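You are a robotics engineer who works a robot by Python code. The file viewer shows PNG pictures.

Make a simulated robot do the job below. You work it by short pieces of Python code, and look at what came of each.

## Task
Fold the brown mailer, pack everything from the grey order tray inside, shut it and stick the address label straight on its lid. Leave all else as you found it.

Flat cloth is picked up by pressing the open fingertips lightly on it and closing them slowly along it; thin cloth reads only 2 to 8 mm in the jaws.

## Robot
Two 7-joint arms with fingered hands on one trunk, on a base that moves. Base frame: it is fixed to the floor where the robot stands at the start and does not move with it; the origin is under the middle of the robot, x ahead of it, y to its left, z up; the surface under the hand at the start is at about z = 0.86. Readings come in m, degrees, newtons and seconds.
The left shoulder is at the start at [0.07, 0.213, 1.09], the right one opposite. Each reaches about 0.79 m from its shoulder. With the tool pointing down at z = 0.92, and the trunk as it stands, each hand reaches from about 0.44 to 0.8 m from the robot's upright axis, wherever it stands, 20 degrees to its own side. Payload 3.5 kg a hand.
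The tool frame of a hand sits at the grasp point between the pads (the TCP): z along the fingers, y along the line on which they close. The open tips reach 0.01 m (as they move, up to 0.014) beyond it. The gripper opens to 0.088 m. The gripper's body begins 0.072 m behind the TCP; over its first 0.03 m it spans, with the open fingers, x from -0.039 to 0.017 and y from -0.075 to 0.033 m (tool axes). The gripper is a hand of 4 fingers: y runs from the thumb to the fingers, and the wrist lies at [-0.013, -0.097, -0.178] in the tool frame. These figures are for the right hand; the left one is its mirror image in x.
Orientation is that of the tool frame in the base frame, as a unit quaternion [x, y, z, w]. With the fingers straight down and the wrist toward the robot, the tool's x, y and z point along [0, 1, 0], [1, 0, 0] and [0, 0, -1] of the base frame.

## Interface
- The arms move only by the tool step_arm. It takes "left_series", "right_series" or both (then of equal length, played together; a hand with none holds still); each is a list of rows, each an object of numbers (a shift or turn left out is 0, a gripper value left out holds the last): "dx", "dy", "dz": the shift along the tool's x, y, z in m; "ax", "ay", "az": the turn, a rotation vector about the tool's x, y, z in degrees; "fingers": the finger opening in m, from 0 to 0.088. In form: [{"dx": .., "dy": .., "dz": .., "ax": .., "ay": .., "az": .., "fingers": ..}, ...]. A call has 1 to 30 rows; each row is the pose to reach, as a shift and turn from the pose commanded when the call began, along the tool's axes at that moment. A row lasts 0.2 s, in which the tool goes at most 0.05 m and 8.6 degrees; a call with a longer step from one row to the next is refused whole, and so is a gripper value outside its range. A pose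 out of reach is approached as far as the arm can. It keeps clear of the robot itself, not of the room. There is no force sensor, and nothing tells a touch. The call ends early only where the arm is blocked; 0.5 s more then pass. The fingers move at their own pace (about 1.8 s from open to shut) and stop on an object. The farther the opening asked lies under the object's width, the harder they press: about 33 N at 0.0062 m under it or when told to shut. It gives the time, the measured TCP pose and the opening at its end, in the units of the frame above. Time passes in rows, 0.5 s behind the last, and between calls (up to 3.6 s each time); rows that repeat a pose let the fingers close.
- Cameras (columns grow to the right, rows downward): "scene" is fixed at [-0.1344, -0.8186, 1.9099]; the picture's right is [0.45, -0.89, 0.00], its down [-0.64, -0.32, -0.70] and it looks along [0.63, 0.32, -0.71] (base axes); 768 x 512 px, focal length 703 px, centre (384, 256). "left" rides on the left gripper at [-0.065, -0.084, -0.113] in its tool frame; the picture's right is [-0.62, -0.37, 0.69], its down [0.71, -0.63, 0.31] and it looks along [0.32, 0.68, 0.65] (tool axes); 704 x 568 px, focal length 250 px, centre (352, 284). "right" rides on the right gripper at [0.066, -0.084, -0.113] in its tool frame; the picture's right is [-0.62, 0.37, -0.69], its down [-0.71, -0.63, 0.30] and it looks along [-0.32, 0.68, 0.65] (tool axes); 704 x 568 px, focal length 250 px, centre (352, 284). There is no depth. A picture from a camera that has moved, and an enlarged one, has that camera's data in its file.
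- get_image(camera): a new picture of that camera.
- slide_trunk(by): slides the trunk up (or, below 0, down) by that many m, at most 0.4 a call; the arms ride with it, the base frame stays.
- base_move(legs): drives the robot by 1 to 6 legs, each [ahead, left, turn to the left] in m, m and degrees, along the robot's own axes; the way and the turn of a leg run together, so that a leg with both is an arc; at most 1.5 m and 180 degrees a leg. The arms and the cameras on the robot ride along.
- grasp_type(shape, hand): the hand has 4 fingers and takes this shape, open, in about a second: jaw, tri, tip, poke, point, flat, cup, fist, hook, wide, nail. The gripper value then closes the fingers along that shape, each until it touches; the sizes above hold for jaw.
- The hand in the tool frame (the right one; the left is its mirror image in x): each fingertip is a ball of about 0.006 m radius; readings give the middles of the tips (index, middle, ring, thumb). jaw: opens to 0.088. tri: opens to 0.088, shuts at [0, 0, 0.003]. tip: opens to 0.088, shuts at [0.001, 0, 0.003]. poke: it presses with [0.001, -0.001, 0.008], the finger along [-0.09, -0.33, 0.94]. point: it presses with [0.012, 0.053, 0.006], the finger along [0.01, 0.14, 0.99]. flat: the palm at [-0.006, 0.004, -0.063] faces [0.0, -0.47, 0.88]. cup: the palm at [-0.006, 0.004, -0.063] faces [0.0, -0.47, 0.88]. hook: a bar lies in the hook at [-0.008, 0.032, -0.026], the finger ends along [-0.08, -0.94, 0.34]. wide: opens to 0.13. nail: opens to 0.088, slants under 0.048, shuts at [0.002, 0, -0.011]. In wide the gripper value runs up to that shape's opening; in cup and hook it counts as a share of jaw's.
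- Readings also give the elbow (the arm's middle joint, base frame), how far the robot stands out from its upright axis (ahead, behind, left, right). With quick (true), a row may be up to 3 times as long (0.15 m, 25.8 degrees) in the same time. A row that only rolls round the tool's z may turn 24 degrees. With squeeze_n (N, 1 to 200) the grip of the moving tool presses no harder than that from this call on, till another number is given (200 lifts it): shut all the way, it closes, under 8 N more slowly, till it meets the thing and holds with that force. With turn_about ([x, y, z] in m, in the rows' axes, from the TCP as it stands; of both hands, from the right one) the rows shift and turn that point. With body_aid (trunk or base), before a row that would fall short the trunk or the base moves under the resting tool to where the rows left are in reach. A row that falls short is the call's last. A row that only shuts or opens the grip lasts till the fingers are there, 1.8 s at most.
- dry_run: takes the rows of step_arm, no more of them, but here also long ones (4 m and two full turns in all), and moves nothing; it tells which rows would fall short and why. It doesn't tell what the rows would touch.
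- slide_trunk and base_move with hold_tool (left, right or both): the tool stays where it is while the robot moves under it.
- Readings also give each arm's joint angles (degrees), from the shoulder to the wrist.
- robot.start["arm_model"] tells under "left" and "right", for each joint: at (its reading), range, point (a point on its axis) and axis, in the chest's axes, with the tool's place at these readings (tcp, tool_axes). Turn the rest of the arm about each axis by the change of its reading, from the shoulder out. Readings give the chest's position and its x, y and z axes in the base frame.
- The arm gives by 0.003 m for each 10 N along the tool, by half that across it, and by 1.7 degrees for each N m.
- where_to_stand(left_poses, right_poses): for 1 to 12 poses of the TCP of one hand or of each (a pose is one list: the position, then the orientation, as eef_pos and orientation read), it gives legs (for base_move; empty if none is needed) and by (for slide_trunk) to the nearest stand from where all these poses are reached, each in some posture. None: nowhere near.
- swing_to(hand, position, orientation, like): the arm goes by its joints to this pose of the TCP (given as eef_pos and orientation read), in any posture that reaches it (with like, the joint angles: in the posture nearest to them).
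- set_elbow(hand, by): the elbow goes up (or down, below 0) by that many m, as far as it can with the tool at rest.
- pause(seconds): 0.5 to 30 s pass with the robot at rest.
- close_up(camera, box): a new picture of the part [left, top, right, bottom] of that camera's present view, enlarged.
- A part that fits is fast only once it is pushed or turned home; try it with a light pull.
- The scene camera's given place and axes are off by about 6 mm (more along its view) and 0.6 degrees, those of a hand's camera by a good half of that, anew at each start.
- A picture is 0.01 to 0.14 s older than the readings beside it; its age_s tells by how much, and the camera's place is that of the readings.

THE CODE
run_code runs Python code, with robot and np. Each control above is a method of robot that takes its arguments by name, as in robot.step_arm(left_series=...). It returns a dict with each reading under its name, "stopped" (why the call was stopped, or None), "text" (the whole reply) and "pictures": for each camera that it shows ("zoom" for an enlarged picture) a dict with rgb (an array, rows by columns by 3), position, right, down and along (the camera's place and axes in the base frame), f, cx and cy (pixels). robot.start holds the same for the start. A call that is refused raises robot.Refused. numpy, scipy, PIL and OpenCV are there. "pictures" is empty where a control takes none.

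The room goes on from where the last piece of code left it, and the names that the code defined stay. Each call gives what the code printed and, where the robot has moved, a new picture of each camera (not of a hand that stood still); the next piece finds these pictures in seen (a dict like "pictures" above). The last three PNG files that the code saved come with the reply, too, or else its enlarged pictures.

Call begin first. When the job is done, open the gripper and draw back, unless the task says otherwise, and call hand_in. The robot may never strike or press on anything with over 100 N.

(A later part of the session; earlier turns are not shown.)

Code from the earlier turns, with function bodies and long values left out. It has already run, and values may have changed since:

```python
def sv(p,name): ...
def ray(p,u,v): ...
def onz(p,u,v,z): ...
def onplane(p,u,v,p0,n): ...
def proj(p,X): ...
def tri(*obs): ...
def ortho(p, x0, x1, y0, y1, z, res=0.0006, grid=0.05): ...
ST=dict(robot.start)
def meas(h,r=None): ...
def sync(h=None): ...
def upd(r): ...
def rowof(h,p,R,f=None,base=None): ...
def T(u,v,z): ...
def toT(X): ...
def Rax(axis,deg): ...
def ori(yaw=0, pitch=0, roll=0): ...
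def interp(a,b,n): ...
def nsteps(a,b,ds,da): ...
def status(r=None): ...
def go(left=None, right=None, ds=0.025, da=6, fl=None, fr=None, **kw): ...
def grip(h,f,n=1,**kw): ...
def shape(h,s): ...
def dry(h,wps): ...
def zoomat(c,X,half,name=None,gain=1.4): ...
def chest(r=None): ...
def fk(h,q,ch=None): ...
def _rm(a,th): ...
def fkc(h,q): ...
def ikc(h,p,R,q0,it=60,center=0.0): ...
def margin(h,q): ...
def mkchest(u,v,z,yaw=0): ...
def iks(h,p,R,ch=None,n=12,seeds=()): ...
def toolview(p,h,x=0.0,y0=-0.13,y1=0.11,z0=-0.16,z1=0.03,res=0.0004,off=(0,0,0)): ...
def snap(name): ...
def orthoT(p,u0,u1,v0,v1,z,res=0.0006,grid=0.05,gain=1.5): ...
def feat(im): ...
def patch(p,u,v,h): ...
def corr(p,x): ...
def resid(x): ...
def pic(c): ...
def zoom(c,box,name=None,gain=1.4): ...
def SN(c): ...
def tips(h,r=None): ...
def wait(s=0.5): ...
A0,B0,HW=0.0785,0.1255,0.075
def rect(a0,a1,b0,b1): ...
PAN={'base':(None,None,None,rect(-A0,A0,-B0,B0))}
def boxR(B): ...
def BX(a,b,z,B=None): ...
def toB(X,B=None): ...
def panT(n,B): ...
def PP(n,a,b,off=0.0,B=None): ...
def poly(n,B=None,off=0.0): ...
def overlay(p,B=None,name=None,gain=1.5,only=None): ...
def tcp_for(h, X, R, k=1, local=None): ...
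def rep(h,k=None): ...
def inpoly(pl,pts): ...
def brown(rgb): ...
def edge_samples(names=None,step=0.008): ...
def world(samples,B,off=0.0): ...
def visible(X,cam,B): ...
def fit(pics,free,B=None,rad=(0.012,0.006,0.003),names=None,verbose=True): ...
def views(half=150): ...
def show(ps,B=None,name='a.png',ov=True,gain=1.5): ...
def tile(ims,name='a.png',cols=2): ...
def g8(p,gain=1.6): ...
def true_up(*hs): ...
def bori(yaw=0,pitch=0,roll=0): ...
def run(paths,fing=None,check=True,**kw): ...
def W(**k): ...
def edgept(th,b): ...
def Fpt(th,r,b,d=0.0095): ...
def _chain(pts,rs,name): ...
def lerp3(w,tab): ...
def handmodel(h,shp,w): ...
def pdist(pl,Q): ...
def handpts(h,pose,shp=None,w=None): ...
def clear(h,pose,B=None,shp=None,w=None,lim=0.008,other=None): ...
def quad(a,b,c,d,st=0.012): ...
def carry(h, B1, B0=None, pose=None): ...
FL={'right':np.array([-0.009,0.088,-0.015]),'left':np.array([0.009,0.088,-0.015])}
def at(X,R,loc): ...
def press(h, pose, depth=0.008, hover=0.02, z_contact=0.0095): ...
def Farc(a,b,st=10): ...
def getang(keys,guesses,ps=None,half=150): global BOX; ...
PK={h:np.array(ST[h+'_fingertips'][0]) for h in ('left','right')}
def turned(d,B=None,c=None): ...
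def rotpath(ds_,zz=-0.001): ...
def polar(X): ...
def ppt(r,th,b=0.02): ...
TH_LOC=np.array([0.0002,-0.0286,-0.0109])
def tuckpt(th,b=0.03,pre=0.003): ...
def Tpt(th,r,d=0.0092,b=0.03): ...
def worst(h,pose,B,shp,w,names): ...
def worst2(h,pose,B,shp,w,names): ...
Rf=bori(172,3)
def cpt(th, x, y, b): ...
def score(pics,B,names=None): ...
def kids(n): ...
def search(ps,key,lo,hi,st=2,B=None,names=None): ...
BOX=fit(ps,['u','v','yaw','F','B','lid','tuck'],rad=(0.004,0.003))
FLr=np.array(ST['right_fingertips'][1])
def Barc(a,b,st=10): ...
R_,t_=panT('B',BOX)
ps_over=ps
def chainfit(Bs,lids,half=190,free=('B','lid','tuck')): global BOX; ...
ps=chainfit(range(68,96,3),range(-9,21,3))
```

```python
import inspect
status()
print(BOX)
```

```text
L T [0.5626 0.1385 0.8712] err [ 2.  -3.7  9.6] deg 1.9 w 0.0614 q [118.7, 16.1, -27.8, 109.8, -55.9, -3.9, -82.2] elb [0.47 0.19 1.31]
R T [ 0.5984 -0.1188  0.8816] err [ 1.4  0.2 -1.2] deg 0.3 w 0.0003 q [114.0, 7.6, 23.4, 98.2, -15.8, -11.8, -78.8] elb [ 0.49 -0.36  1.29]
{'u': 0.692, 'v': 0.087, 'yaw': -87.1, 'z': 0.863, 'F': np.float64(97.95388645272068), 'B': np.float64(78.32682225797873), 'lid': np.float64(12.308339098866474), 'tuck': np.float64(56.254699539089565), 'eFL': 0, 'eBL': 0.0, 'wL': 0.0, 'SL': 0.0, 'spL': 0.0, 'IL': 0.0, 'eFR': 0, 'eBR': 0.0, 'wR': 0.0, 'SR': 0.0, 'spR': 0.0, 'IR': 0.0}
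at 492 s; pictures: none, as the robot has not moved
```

```python
ps=views(190); show(ps,name='a.png')
from PIL import Image
p=pic('scene'); Image.fromarray(p['rgb']).resize((1536,1024),Image.LANCZOS).save('b.png')
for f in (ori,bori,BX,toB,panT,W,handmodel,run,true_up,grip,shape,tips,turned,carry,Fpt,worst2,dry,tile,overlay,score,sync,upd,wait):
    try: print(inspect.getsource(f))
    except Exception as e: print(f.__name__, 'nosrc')
print(PAN)
```

```text
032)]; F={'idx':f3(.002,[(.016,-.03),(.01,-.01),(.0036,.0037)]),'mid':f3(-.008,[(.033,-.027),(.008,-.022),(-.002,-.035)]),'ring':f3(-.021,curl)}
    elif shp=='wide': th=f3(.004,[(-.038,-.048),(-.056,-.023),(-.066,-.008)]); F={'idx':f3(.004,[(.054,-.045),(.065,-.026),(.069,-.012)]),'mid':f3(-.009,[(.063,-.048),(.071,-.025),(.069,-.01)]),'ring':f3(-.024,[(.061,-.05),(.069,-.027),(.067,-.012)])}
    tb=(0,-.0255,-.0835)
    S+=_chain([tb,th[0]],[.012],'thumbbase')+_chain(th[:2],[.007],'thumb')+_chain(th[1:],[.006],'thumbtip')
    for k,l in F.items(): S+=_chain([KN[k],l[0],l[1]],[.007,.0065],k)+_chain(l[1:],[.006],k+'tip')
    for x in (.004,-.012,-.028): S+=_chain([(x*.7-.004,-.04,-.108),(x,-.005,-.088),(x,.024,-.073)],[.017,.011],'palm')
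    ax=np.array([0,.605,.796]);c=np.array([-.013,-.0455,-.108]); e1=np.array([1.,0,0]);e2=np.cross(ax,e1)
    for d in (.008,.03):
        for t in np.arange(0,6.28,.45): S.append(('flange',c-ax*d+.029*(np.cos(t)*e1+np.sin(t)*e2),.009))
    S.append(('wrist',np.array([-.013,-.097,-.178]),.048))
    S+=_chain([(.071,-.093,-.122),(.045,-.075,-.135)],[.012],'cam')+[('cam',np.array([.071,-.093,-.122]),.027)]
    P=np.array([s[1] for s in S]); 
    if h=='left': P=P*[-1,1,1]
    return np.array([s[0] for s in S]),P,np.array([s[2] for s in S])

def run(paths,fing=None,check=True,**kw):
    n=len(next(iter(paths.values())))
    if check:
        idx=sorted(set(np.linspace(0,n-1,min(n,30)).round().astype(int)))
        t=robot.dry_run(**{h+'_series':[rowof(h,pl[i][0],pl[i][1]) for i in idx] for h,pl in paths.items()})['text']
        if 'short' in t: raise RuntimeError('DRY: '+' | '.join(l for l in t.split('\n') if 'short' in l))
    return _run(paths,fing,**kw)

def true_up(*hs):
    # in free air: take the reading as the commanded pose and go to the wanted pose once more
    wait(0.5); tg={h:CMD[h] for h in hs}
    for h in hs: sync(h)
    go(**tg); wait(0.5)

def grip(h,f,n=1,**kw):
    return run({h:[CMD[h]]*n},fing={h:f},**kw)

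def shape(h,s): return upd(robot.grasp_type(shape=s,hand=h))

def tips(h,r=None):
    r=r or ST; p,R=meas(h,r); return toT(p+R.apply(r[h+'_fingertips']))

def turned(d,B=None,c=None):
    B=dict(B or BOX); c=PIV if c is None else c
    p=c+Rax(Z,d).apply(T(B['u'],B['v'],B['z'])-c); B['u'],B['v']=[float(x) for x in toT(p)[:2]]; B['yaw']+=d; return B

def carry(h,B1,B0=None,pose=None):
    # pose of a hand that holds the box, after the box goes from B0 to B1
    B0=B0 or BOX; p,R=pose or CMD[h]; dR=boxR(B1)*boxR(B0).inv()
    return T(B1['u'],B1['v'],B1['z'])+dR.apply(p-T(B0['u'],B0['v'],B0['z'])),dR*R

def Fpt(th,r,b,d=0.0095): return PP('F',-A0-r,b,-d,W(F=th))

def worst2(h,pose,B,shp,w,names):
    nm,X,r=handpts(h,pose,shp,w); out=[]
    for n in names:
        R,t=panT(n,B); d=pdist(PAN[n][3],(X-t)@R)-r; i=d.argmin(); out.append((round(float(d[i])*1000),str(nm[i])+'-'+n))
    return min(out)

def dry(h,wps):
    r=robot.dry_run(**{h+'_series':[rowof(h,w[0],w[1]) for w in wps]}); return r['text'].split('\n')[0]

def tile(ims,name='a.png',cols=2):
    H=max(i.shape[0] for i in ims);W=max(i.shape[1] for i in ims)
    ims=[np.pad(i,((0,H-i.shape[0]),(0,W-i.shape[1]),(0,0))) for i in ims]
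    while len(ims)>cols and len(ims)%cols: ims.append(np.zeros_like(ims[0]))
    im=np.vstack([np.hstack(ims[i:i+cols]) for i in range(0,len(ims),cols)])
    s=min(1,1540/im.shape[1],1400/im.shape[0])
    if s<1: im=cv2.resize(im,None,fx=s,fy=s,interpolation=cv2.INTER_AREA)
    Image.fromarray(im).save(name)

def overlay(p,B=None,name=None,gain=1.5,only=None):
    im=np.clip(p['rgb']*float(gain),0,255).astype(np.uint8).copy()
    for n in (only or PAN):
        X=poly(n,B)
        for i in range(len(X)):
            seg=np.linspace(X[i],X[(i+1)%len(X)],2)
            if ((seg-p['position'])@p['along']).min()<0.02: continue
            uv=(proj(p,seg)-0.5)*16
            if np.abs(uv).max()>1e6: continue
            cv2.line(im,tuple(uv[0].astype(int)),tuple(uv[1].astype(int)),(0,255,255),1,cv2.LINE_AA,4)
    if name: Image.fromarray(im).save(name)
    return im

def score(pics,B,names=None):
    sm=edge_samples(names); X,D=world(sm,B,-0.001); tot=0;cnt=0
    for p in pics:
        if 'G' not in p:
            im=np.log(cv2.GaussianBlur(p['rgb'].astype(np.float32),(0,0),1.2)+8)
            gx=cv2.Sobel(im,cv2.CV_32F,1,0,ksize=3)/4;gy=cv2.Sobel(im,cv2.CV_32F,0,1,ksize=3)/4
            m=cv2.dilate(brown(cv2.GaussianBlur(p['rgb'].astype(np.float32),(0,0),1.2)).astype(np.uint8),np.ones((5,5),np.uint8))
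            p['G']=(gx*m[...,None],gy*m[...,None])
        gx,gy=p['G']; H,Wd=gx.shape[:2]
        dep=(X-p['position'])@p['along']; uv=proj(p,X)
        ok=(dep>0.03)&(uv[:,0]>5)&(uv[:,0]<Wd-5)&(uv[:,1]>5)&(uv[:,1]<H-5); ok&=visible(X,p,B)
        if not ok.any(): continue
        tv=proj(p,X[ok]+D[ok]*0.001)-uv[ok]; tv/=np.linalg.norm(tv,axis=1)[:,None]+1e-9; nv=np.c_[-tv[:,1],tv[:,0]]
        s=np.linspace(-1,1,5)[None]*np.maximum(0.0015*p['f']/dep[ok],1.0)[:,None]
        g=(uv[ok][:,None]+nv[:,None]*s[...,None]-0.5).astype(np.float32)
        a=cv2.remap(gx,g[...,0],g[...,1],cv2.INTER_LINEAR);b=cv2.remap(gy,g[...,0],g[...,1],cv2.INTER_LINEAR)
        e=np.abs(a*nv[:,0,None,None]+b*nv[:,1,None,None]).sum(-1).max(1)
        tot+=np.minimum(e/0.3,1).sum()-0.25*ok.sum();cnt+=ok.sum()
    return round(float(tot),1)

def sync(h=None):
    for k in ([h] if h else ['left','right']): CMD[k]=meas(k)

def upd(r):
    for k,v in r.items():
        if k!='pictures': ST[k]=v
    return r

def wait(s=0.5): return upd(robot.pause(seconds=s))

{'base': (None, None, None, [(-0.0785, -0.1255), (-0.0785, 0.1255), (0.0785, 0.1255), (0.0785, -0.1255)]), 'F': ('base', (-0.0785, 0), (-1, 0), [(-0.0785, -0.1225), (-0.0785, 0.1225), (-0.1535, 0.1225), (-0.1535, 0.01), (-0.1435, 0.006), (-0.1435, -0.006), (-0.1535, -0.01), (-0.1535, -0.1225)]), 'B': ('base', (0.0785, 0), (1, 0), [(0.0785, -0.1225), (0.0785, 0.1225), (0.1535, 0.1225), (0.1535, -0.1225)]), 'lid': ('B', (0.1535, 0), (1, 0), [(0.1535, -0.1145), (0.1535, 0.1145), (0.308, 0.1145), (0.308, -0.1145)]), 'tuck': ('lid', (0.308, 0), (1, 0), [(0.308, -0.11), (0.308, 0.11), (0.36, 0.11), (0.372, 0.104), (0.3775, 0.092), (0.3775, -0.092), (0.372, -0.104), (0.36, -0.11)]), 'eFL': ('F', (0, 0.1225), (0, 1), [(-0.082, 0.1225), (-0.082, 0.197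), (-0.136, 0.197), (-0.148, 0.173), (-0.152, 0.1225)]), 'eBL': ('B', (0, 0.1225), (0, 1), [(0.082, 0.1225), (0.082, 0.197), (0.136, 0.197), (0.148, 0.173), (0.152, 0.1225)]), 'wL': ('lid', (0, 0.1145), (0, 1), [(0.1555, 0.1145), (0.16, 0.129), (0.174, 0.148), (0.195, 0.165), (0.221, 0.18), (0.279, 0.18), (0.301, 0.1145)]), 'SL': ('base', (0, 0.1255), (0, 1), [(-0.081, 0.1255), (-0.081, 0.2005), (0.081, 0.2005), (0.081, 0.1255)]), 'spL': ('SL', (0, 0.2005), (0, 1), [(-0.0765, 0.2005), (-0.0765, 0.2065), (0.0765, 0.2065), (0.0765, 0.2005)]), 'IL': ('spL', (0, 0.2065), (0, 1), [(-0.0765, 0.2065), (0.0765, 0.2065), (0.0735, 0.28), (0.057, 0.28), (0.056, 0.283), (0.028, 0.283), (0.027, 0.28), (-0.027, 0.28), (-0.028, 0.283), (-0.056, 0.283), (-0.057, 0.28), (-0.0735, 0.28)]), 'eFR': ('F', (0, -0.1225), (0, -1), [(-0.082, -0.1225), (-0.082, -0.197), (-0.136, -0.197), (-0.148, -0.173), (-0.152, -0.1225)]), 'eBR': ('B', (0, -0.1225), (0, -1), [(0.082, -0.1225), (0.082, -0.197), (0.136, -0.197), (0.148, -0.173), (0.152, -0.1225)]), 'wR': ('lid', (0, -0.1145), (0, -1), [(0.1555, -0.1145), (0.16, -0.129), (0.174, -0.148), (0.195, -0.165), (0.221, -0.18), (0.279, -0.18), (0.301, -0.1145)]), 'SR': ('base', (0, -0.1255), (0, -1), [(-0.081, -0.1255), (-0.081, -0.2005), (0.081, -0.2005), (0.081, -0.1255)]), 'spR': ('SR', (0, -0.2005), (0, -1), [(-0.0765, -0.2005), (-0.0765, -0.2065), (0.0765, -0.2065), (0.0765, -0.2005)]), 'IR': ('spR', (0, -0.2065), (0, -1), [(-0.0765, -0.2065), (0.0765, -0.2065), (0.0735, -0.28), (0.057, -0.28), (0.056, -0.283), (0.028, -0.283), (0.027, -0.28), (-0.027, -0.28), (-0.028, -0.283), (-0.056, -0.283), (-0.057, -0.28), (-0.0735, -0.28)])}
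at 492 s; pictures: a.png, b.png
```

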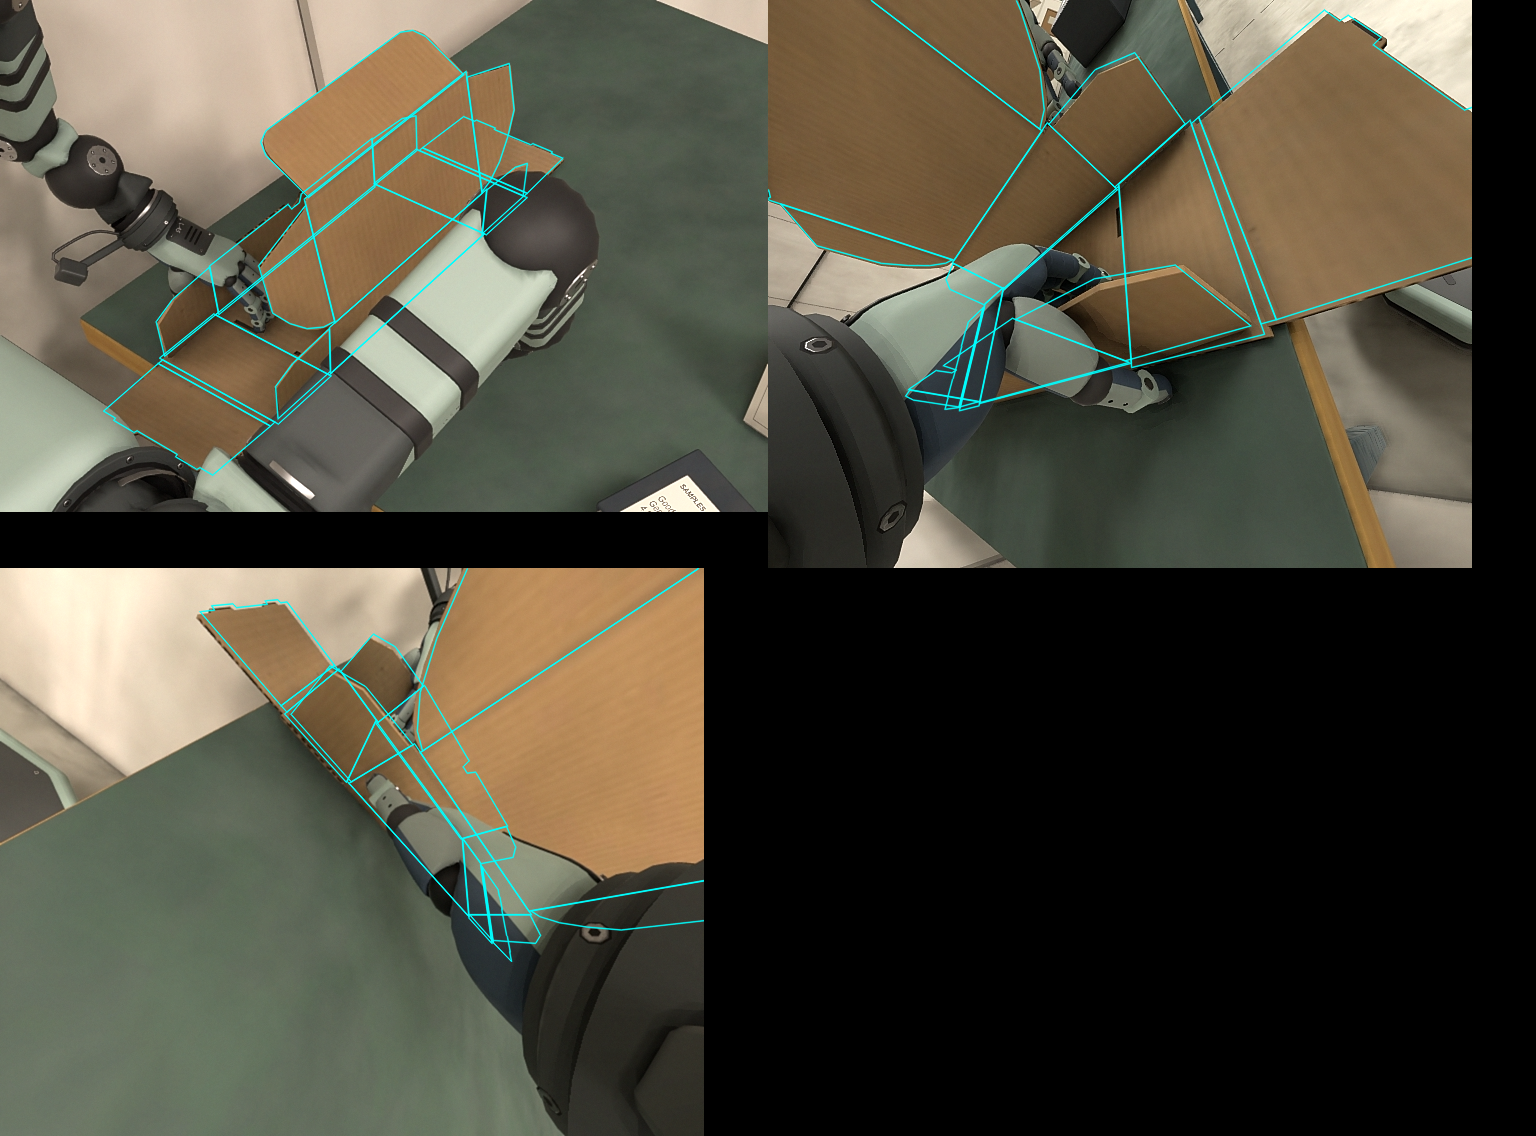

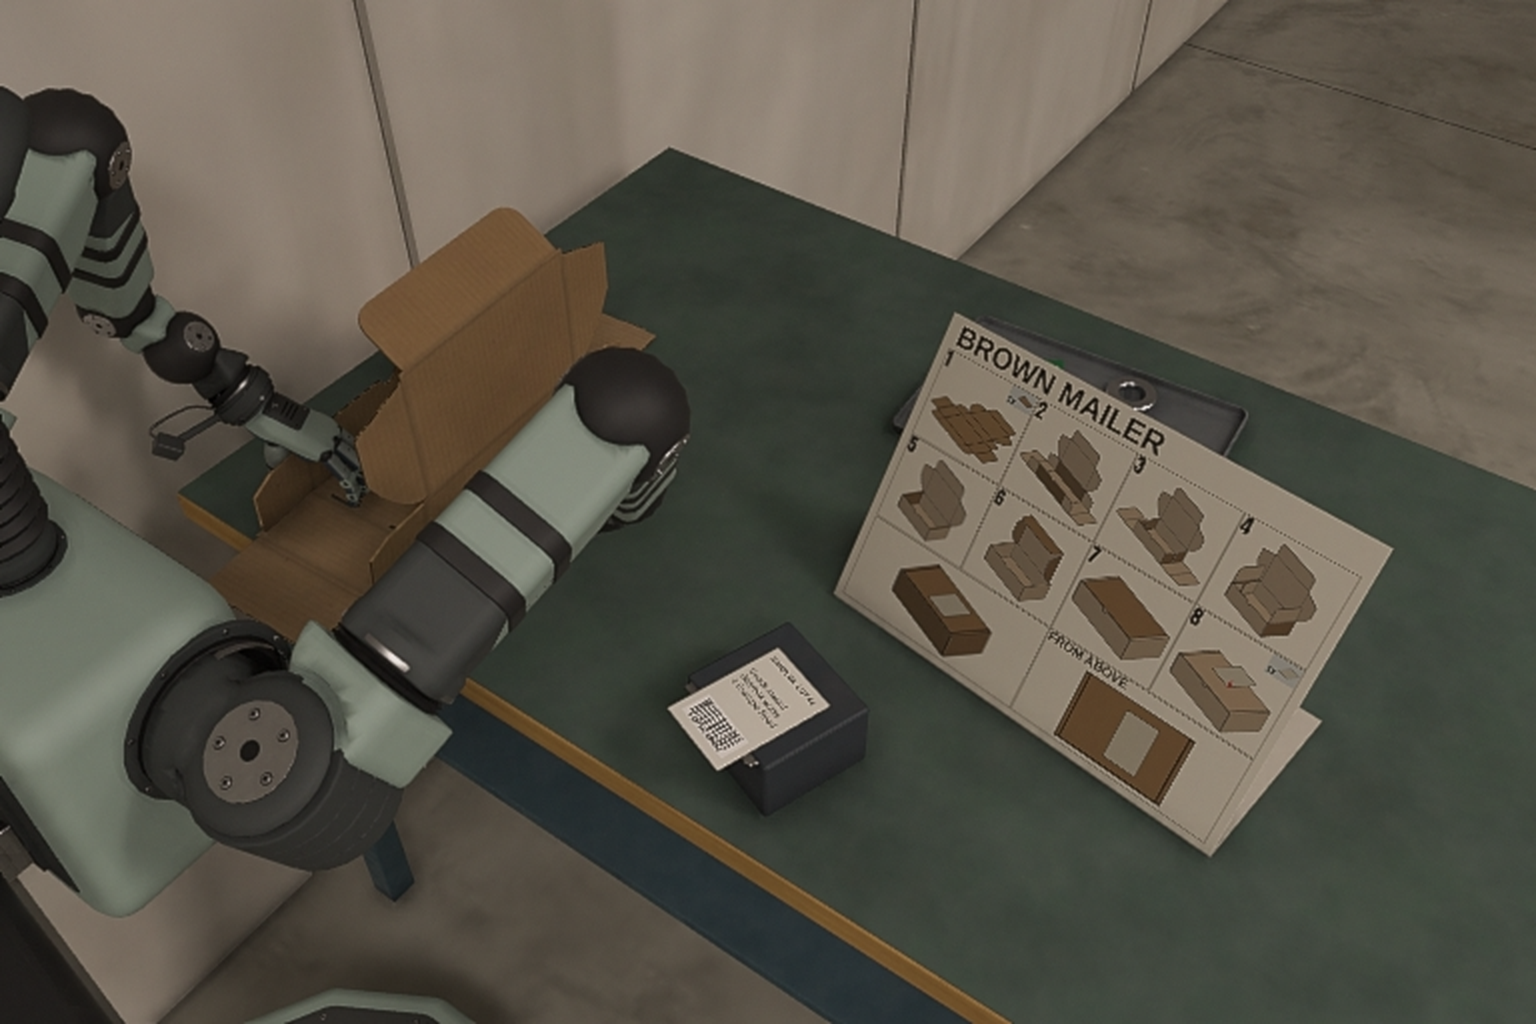

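```python
for b in (120,125,129,133,137):
    B=W(B=b)
    print(b,'L',clear('left',meas('left'),B,lim=0.012),'R',clear('right',at(cpt(b-2,0.056,-0.009,-0.085),Rf,FLr),B,lim=0.006,other=handpts('left',meas('left'))))
    print('   tuck tip',toB(PP('tuck',0.3775,0,0,B)).round(3),'lid tip',toB(PP('lid',0.308,0,0,B)).round(3))
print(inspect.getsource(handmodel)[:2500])
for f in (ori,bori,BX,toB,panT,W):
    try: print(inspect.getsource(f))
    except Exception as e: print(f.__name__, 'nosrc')
```

```text
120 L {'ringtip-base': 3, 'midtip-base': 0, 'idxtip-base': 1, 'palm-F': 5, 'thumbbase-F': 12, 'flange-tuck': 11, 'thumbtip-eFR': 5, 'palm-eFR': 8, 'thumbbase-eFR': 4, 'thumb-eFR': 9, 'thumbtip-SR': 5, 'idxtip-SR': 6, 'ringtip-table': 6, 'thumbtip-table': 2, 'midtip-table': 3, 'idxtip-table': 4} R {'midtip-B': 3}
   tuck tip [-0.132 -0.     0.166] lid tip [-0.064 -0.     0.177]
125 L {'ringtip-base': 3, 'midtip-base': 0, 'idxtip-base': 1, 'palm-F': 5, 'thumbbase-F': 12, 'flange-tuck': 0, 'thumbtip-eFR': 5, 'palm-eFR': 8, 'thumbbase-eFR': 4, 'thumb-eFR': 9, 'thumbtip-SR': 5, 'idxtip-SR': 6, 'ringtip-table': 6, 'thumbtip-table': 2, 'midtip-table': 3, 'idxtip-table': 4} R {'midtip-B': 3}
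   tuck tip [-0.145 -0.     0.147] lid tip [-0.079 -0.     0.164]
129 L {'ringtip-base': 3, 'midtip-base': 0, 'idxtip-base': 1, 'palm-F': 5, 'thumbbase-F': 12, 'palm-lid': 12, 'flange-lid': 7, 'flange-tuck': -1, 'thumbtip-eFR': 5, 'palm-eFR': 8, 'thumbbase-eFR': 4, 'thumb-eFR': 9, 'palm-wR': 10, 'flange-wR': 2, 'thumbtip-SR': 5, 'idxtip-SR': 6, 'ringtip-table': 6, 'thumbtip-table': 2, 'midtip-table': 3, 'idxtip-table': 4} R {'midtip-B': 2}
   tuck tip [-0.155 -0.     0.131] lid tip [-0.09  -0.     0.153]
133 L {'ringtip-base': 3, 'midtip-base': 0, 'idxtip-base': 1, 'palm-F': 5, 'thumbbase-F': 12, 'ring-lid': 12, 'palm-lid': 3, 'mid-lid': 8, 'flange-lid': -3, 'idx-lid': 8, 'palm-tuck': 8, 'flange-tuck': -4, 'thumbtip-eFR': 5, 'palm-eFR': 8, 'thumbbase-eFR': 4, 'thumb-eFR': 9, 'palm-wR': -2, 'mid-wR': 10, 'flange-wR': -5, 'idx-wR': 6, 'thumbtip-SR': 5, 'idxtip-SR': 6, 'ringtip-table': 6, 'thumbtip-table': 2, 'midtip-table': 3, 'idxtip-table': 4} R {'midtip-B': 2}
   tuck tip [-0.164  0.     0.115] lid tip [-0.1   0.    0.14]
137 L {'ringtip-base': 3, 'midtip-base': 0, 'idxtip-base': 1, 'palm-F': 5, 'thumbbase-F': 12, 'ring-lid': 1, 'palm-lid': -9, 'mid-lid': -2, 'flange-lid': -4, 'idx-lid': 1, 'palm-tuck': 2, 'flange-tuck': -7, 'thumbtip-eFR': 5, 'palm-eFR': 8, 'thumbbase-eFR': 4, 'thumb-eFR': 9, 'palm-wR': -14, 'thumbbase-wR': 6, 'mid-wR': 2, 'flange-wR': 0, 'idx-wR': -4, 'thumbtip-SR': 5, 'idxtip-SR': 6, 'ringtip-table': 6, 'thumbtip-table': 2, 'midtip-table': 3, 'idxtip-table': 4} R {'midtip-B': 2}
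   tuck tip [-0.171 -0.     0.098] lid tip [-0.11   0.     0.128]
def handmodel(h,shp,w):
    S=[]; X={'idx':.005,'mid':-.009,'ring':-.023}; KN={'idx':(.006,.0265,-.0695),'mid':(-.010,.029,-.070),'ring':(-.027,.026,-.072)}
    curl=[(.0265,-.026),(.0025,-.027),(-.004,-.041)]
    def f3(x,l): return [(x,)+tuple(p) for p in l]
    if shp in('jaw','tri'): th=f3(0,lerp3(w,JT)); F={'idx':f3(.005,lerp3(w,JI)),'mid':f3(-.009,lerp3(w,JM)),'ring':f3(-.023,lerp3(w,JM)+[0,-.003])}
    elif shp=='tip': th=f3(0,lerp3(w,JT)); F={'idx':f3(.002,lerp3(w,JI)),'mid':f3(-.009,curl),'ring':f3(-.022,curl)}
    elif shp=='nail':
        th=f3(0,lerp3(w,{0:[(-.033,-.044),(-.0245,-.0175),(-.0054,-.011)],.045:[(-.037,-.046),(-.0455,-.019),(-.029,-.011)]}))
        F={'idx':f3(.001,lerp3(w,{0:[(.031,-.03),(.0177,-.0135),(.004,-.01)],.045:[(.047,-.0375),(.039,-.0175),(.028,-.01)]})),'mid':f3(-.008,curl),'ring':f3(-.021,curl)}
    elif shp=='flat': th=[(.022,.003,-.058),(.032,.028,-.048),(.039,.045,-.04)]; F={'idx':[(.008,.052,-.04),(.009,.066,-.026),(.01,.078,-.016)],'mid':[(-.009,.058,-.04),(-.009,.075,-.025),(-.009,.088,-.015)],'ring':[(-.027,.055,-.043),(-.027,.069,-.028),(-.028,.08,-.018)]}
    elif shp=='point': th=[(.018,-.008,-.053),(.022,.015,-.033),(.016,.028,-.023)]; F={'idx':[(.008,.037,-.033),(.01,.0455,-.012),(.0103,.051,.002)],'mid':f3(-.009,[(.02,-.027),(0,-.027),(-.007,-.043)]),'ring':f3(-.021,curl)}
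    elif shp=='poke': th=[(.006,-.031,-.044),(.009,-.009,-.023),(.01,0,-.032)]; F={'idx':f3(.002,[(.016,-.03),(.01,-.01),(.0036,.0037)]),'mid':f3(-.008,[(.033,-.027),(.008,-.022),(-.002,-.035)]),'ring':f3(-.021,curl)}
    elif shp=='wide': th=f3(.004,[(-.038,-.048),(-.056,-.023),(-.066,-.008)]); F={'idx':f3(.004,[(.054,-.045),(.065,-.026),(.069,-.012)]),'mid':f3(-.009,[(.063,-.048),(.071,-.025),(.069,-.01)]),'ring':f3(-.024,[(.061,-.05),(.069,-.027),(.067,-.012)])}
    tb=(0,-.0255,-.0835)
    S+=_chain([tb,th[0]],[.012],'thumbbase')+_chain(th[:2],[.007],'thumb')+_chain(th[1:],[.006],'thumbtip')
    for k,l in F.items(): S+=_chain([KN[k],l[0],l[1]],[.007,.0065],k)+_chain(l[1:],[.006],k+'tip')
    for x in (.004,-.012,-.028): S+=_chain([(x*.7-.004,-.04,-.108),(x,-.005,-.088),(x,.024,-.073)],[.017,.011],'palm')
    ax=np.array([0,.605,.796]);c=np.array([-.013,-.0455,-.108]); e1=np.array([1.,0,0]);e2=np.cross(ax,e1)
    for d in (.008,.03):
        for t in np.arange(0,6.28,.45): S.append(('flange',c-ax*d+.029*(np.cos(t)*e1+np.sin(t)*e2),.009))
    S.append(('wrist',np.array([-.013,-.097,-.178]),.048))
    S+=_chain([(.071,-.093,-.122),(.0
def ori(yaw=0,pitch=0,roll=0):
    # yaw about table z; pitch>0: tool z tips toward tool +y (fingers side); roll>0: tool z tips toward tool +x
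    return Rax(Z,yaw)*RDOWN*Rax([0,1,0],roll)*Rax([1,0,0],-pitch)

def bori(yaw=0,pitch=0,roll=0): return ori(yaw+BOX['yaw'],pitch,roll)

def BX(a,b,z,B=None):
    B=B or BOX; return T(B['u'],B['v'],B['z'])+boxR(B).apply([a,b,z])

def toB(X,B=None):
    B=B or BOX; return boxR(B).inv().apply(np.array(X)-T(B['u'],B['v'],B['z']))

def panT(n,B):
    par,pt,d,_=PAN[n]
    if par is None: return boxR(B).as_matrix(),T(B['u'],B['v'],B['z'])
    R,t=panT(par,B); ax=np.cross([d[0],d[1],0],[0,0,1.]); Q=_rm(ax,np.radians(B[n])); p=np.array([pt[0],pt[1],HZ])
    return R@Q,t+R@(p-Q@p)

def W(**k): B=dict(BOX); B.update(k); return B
at 492 s; pictures: none, as the robot has not moved
```

```python
Barc(60,120); rep('right'); Barc(120,131,st=4); rep('right'); rep('left')
ps=chainfit(range(120,142,2),range(-6,20,3)); show(ps)
```

```text
r cmd [ 0.5941 -0.0631  0.8917] err [0.8 0.8 0.4] idx [0.5925 0.0178 0.9181] mid [0.613  0.0247 0.9136] thumb [ 0.5651 -0.0135  0.9343] w 0.0003
r cmd [ 0.5936 -0.0533  0.8869] err [ 0.6  0.4 -0.2] idx [0.5919 0.027  0.913 ] mid [0.6123 0.0335 0.9086] thumb [ 0.5645 -0.0043  0.9291] w 0.0003
l cmd [0.5606 0.1421 0.8615] err [ 2.1 -4.2 10. ] idx [0.576  0.1034 0.8689] mid [0.5872 0.1103 0.8696] thumb [0.5449 0.1707 0.8681] w 0.0606
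{'B': 132.5, 'lid': 5.5, 'tuck': 57.9} n 606 med mm 1.05
at 497 s; pictures: scene, right, a.png
```

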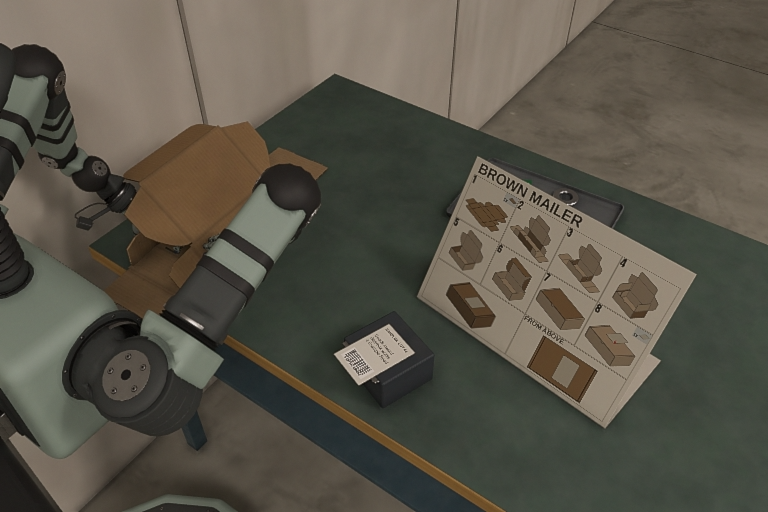

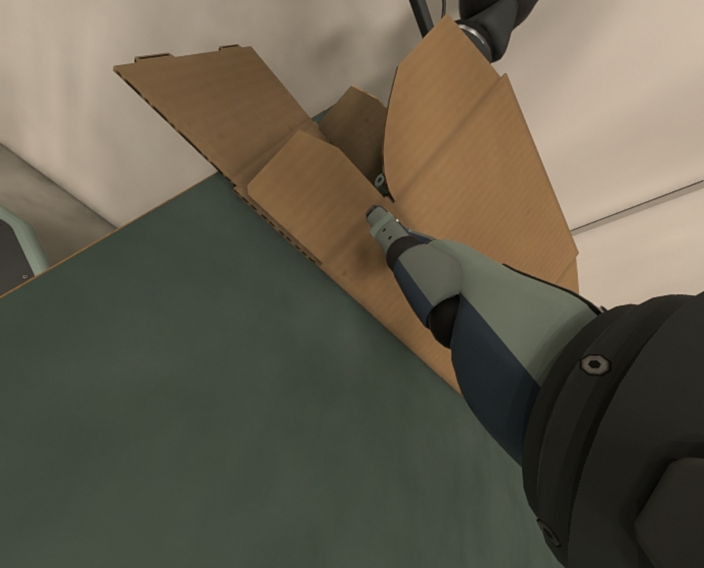

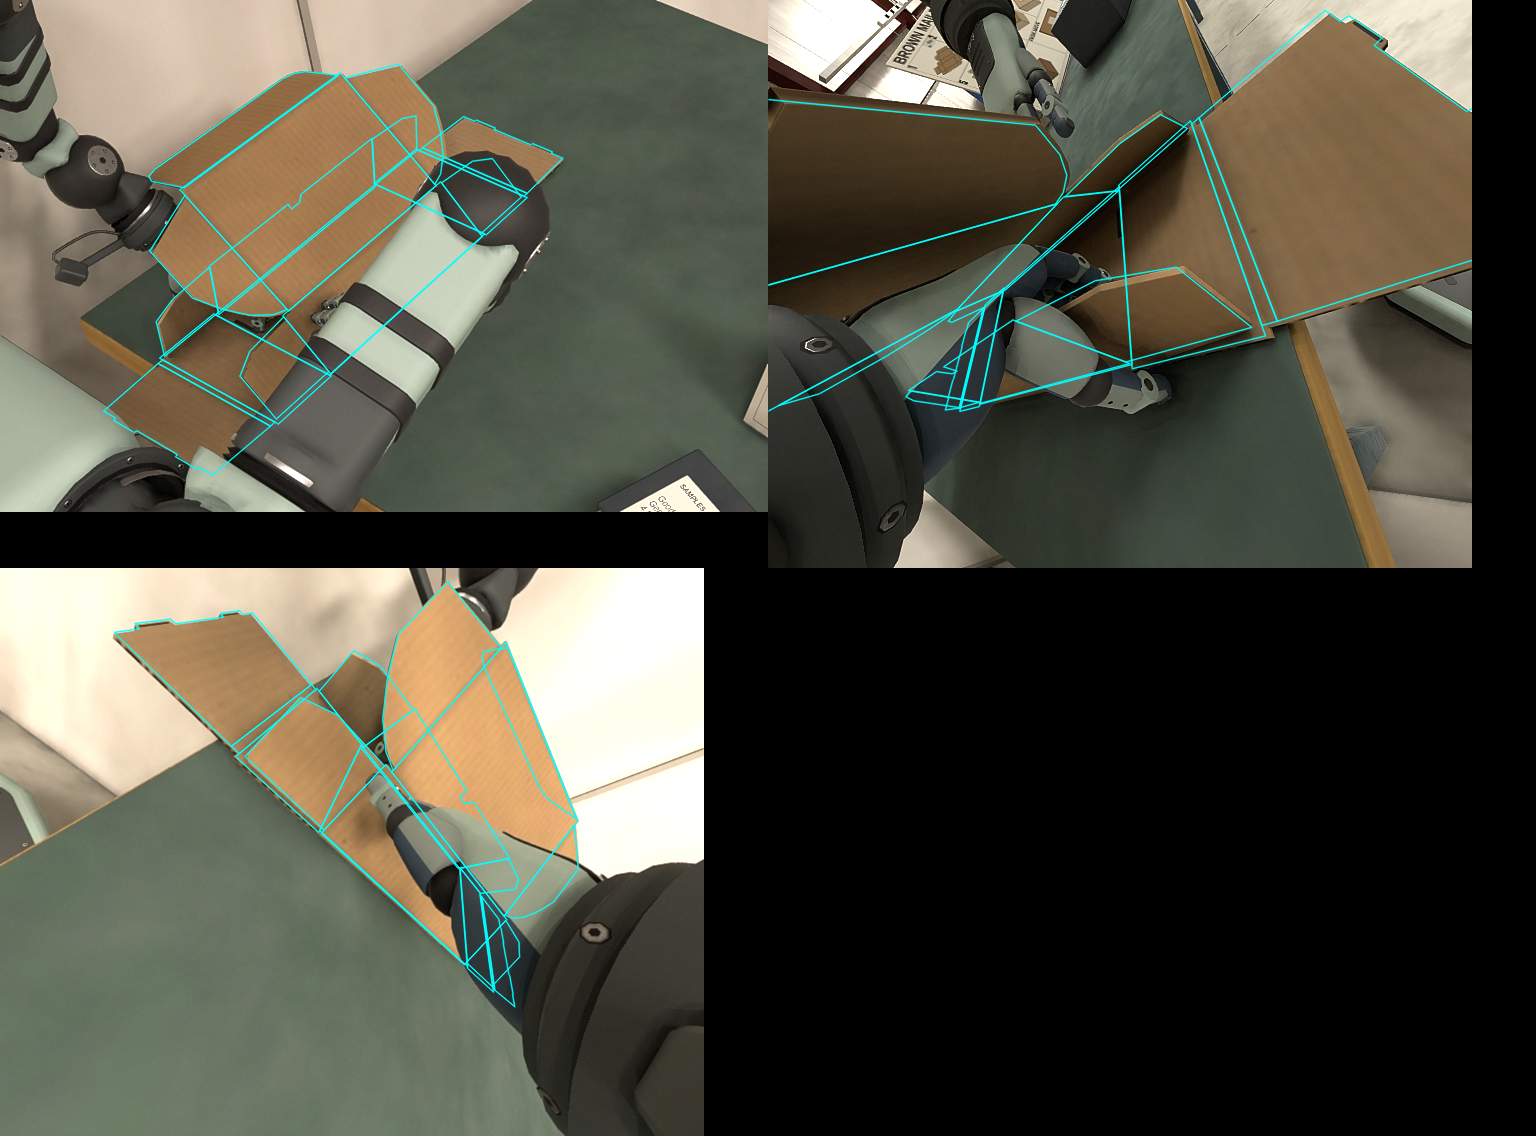

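```python
Barc(131,65)
ps=chainfit(range(76,100,2),range(-4,20,3)); show(ps)
```

```text
{'B': 93.0, 'lid': 13.0, 'tuck': 55.3} n 543 med mm 1.05
at 501 s; pictures: scene, right, left, a.png
```

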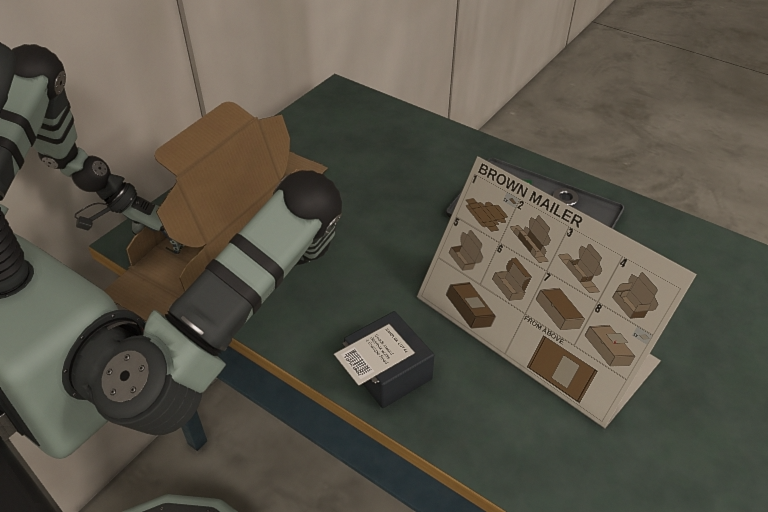

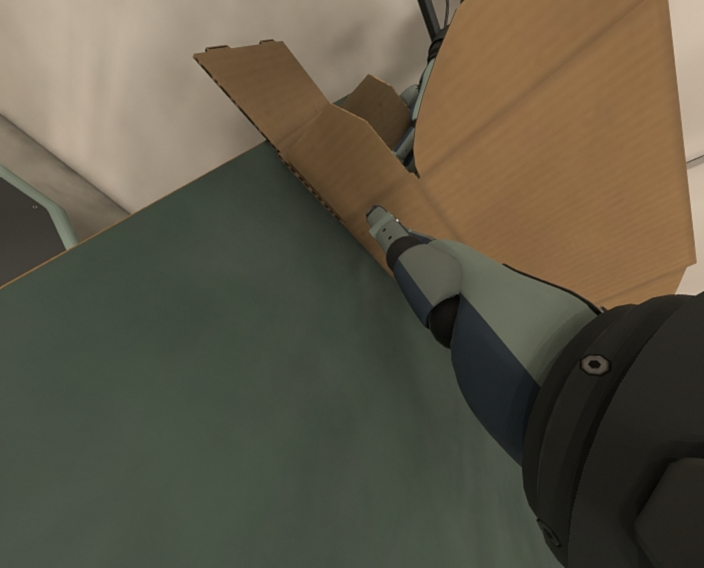

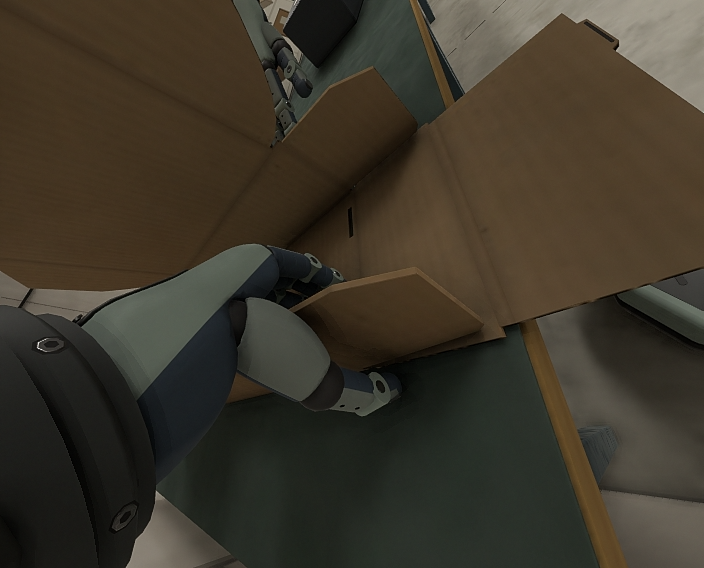

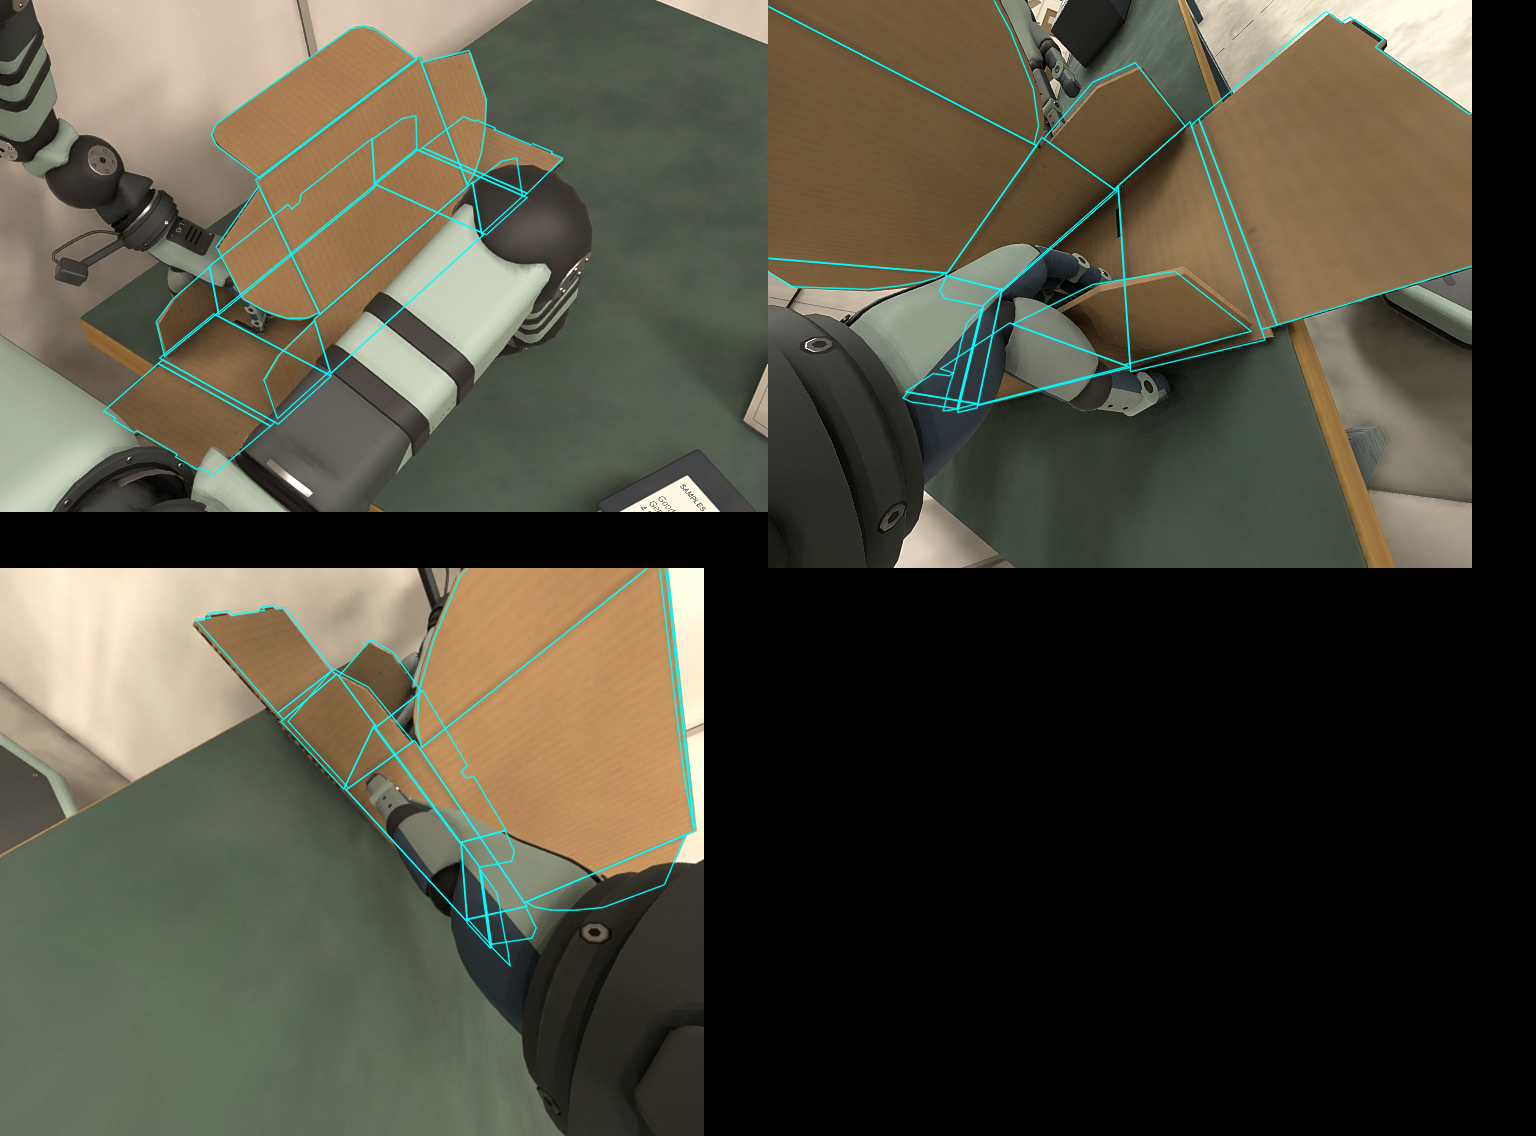

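```python
print(FL,FLr,PK,TH_LOC)
def gaps(h,pose,B,shp,w,other=None,skip=()):
    # smallest gap (mm) and its name, leaving out pairs that begin/end as in skip
    c=clear(h,pose,B,shp,w,lim=0.03,other=other)
    c={k:v for k,v in c.items() if k not in skip}
    if not c: return 30,''
    k=min(c,key=c.get); return c[k],k
def Ept(n,th,r,z,d=0.009,B=None):
    B=dict(B or BOX); B[n]=th
    sa=1 if n[1]=='B' else -1; sb=1 if n[2]=='L' else -1
    return PP(n,sa*(A0+z),sb*(0.1225+r),-d,B)
oth=handpts('left',meas('left'))
for th in (-15,0,30,60,90,110,130):
    B=W(eBR=max(th,0)); res=[]
    for yaw in range(50,181,10):
        for pit in (0,10,20):
            R=bori(yaw,pit); pose=at(Ept('eBR',th,0.052,0.04),R,FLr)
            g=gaps('right',pose,B,'flat',0,other=oth,skip=('midtip-eBR',))
            res.append((g[0],yaw,pit,g[1]))
    res.sort(reverse=True); print(th,res[:7])
```

```text
{'right': array([-0.009,  0.088, -0.015]), 'left': array([ 0.009,  0.088, -0.015])} [-0.0079  0.0897 -0.0183] {'left': array([-0.0021, -0.0001,  0.0032]), 'right': array([ 0.0012, -0.0008,  0.0033])} [ 0.0002 -0.0286 -0.0109]
-15 [(23, 180, 10, 'ringtip-eBR'), (23, 180, 0, 'ringtip-eBR'), (22, 180, 20, 'ringtip-eBR'), (21, 170, 10, 'idxtip-eBR'), (21, 170, 0, 'idxtip-eBR'), (20, 170, 20, 'idxtip-eBR'), (18, 160, 0, 'idxtip-eBR')]
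0 [(10, 180, 0, 'ringtip-eBR'), (9, 180, 20, 'ringtip-eBR'), (9, 180, 10, 'ringtip-eBR'), (8, 170, 10, 'idxtip-eBR'), (8, 170, 0, 'idxtip-eBR'), (7, 170, 20, 'idxtip-eBR'), (5, 160, 0, 'idxtip-eBR')]
30 [(10, 150, 0, 'ringtip-eBR'), (9, 150, 20, 'ringtip-eBR'), (9, 150, 10, 'ringtip-eBR'), (8, 140, 10, 'idxtip-eBR'), (8, 140, 0, 'idxtip-eBR'), (7, 140, 20, 'idxtip-eBR'), (6, 160, 10, 'ringtip-eBR')]
60 [(10, 120, 0, 'ringtip-eBR'), (9, 120, 20, 'ringtip-eBR'), (9, 120, 10, 'ringtip-eBR'), (8, 110, 10, 'idxtip-eBR'), (8, 110, 0, 'idxtip-eBR'), (7, 110, 20, 'idxtip-eBR'), (6, 130, 10, 'ringtip-eBR')]
90 [(10, 90, 10, 'ringtip-eBR'), (10, 90, 0, 'ringtip-eBR'), (9, 90, 20, 'ringtip-eBR'), (8, 80, 10, 'idxtip-eBR'), (8, 80, 0, 'idxtip-eBR'), (7, 80, 20, 'idxtip-eBR'), (6, 100, 10, 'ringtip-eBR')]
110 [(9, 70, 20, 'ringtip-eBR'), (6, 80, 10, 'ringtip-eBR'), (5, 80, 20, 'ringtip-eBR'), (4, 60, 20, 'cam-HAND'), (2, 90, 20, 'ringtip-eBR'), (2, 90, 10, 'ringtip-eBR'), (2, 90, 0, 'ringtip-eBR')]
130 [(-2, 80, 20, 'ringtip-eBR'), (-2, 80, 10, 'ringtip-eBR'), (-4, 70, 20, 'thumbtip-HAND'), (-4, 60, 20, 'thumbtip-HAND'), (-5, 90, 0, 'ringtip-eBR'), (-6, 120, 20, 'ring-eBR'), (-6, 120, 10, 'ring-eBR')]
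at 501 s; pictures: none, as the robot has not moved
```

```python
PT={'right':np.array([0.0103,0.051,0.002]),'left':np.array([-0.0103,0.051,0.002])}
def reach(h,pose):
    o=iks(h,pose[0],pose[1],n=4,seeds=[np.array(ST[h+'_joint_angles'] if h+'_joint_angles' in ST else ST[h+'_joints'])])
    return (round(o[0][0]),o[0][2].round(2)) if o else None
print([k for k in ST])
for shp,loc,pits in (('point',PT['right'],(10,25,40,50)),('poke',PK['right'],(20,35,50,60))):
  for th in (0,45,90,110,130):
    B=W(eBR=max(th,0)); res=[]
    for yaw in range(70,161,10):
        for pit in pits:
          for roll in (-20,0,20):
            R=bori(yaw,pit,roll); pose=at(Ept('eBR',th,0.055,0.045),R,loc)
            g=gaps('right',pose,B,shp,0,other=oth,skip=('idxtip-eBR',))
            res.append((g[0],yaw,pit,roll,g[1]))
    res.sort(reverse=True); print(shp,th,res[:6])
```

```text
['stopped', 'text', 'clock', 'left_eef_pos', 'left_orientation', 'left_gripper_width', 'left_shape', 'left_fingertips', 'left_joint angles', 'left_elbow', 'right_eef_pos', 'right_orientation', 'right_gripper_width', 'right_shape', 'right_fingertips', 'right_joint angles', 'right_elbow', 'trunk travel left (down, up)', 'robot x, y, heading', 'stands out', 'chest position', 'chest axes', 'pictures', 'arm_model', "left joints allow a turn about the tool's z of", "right joints allow a turn about the tool's z of", 'left hand out of reach, approached as far as the arm can']
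point 0 [(13, 160, 40, 20, 'idx-eBR'), (13, 150, 40, 20, 'idx-eBR'), (12, 160, 40, 0, 'idx-eBR'), (12, 160, 40, -20, 'idx-eBR'), (12, 160, 25, 20, 'idx-eBR'), (12, 140, 50, 20, 'idx-eBR')]
point 45 [(14, 140, 50, 0, 'idx-eBR'), (14, 140, 50, -20, 'idx-eBR'), (14, 130, 50, 0, 'idx-eBR'), (14, 130, 50, -20, 'idx-eBR'), (14, 120, 50, 0, 'idx-eBR'), (13, 160, 40, -20, 'idx-eBR')]
point 90 [(13, 110, 50, -20, 'idx-eBR'), (13, 110, 40, -20, 'idx-eBR'), (13, 100, 40, -20, 'idx-eBR'), (13, 90, 40, 20, 'idx-eBR'), (13, 90, 40, 0, 'idx-eBR'), (13, 90, 40, -20, 'idx-eBR')]
point 110 [(13, 70, 40, 20, 'idx-eBR'), (13, 70, 40, 0, 'idx-eBR'), (12, 90, 40, 0, 'idx-eBR'), (12, 80, 40, 20, 'idx-eBR'), (12, 80, 40, 0, 'idx-eBR'), (11, 100, 40, 0, 'idx-eBR')]
point 130 [(12, 70, 40, 0, 'idx-eBR'), (11, 80, 40, 0, 'idx-eBR'), (11, 70, 40, 20, 'idx-eBR'), (10, 80, 25, -20, 'idx-eBR'), (9, 80, 40, 20, 'idx-eBR'), (7, 90, 40, 20, 'ring-eBR')]
poke 0 [(8, 140, 60, 20, 'idx-eBR'), (8, 130, 60, 20, 'idx-eBR'), (7, 120, 60, 20, 'idx-eBR'), (6, 160, 60, 0, 'idx-eBR'), (6, 150, 50, 20, 'idx-eBR'), (6, 140, 50, 20, 'idx-eBR')]
poke 45 [(8, 160, 60, -20, 'idx-eBR'), (8, 150, 60, -20, 'idx-eBR'), (8, 110, 60, 20, 'idx-eBR'), (8, 100, 60, 20, 'idx-eBR'), (8, 90, 60, 20, 'idx-eBR'), (7, 140, 60, -20, 'idx-eBR')]
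poke 90 [(7, 70, 60, 20, 'idx-eBR'), (6, 90, 60, 20, 'idx-eBR'), (6, 80, 60, 20, 'idx-eBR'), (5, 110, 50, -20, 'idx-eBR'), (5, 100, 60, 20, 'ring-eBR'), (5, 70, 60, 0, 'idx-eBR')]
poke 110 [(4, 80, 60, 20, 'ring-eBR'), (3, 80, 50, 0, 'idx-eBR'), (2, 70, 60, 20, 'wrist-IR'), (2, 70, 50, 20, 'idx-eBR'), (2, 70, 50, 0, 'idx-eBR'), (2, 70, 50, -20, 'idx-eBR')]
poke 130 [(2, 90, 35, -20, 'idx-eBR'), (1, 80, 35, -20, 'idx-eBR'), (0, 90, 50, -20, 'cam-IR'), (0, 80, 50, 0, 'ring-eBR'), (0, 80, 50, -20, 'cam-IR'), (-1, 100, 35, -20, 'palm-wR')]
at 501 s; pictures: none, as the robot has not moved
```

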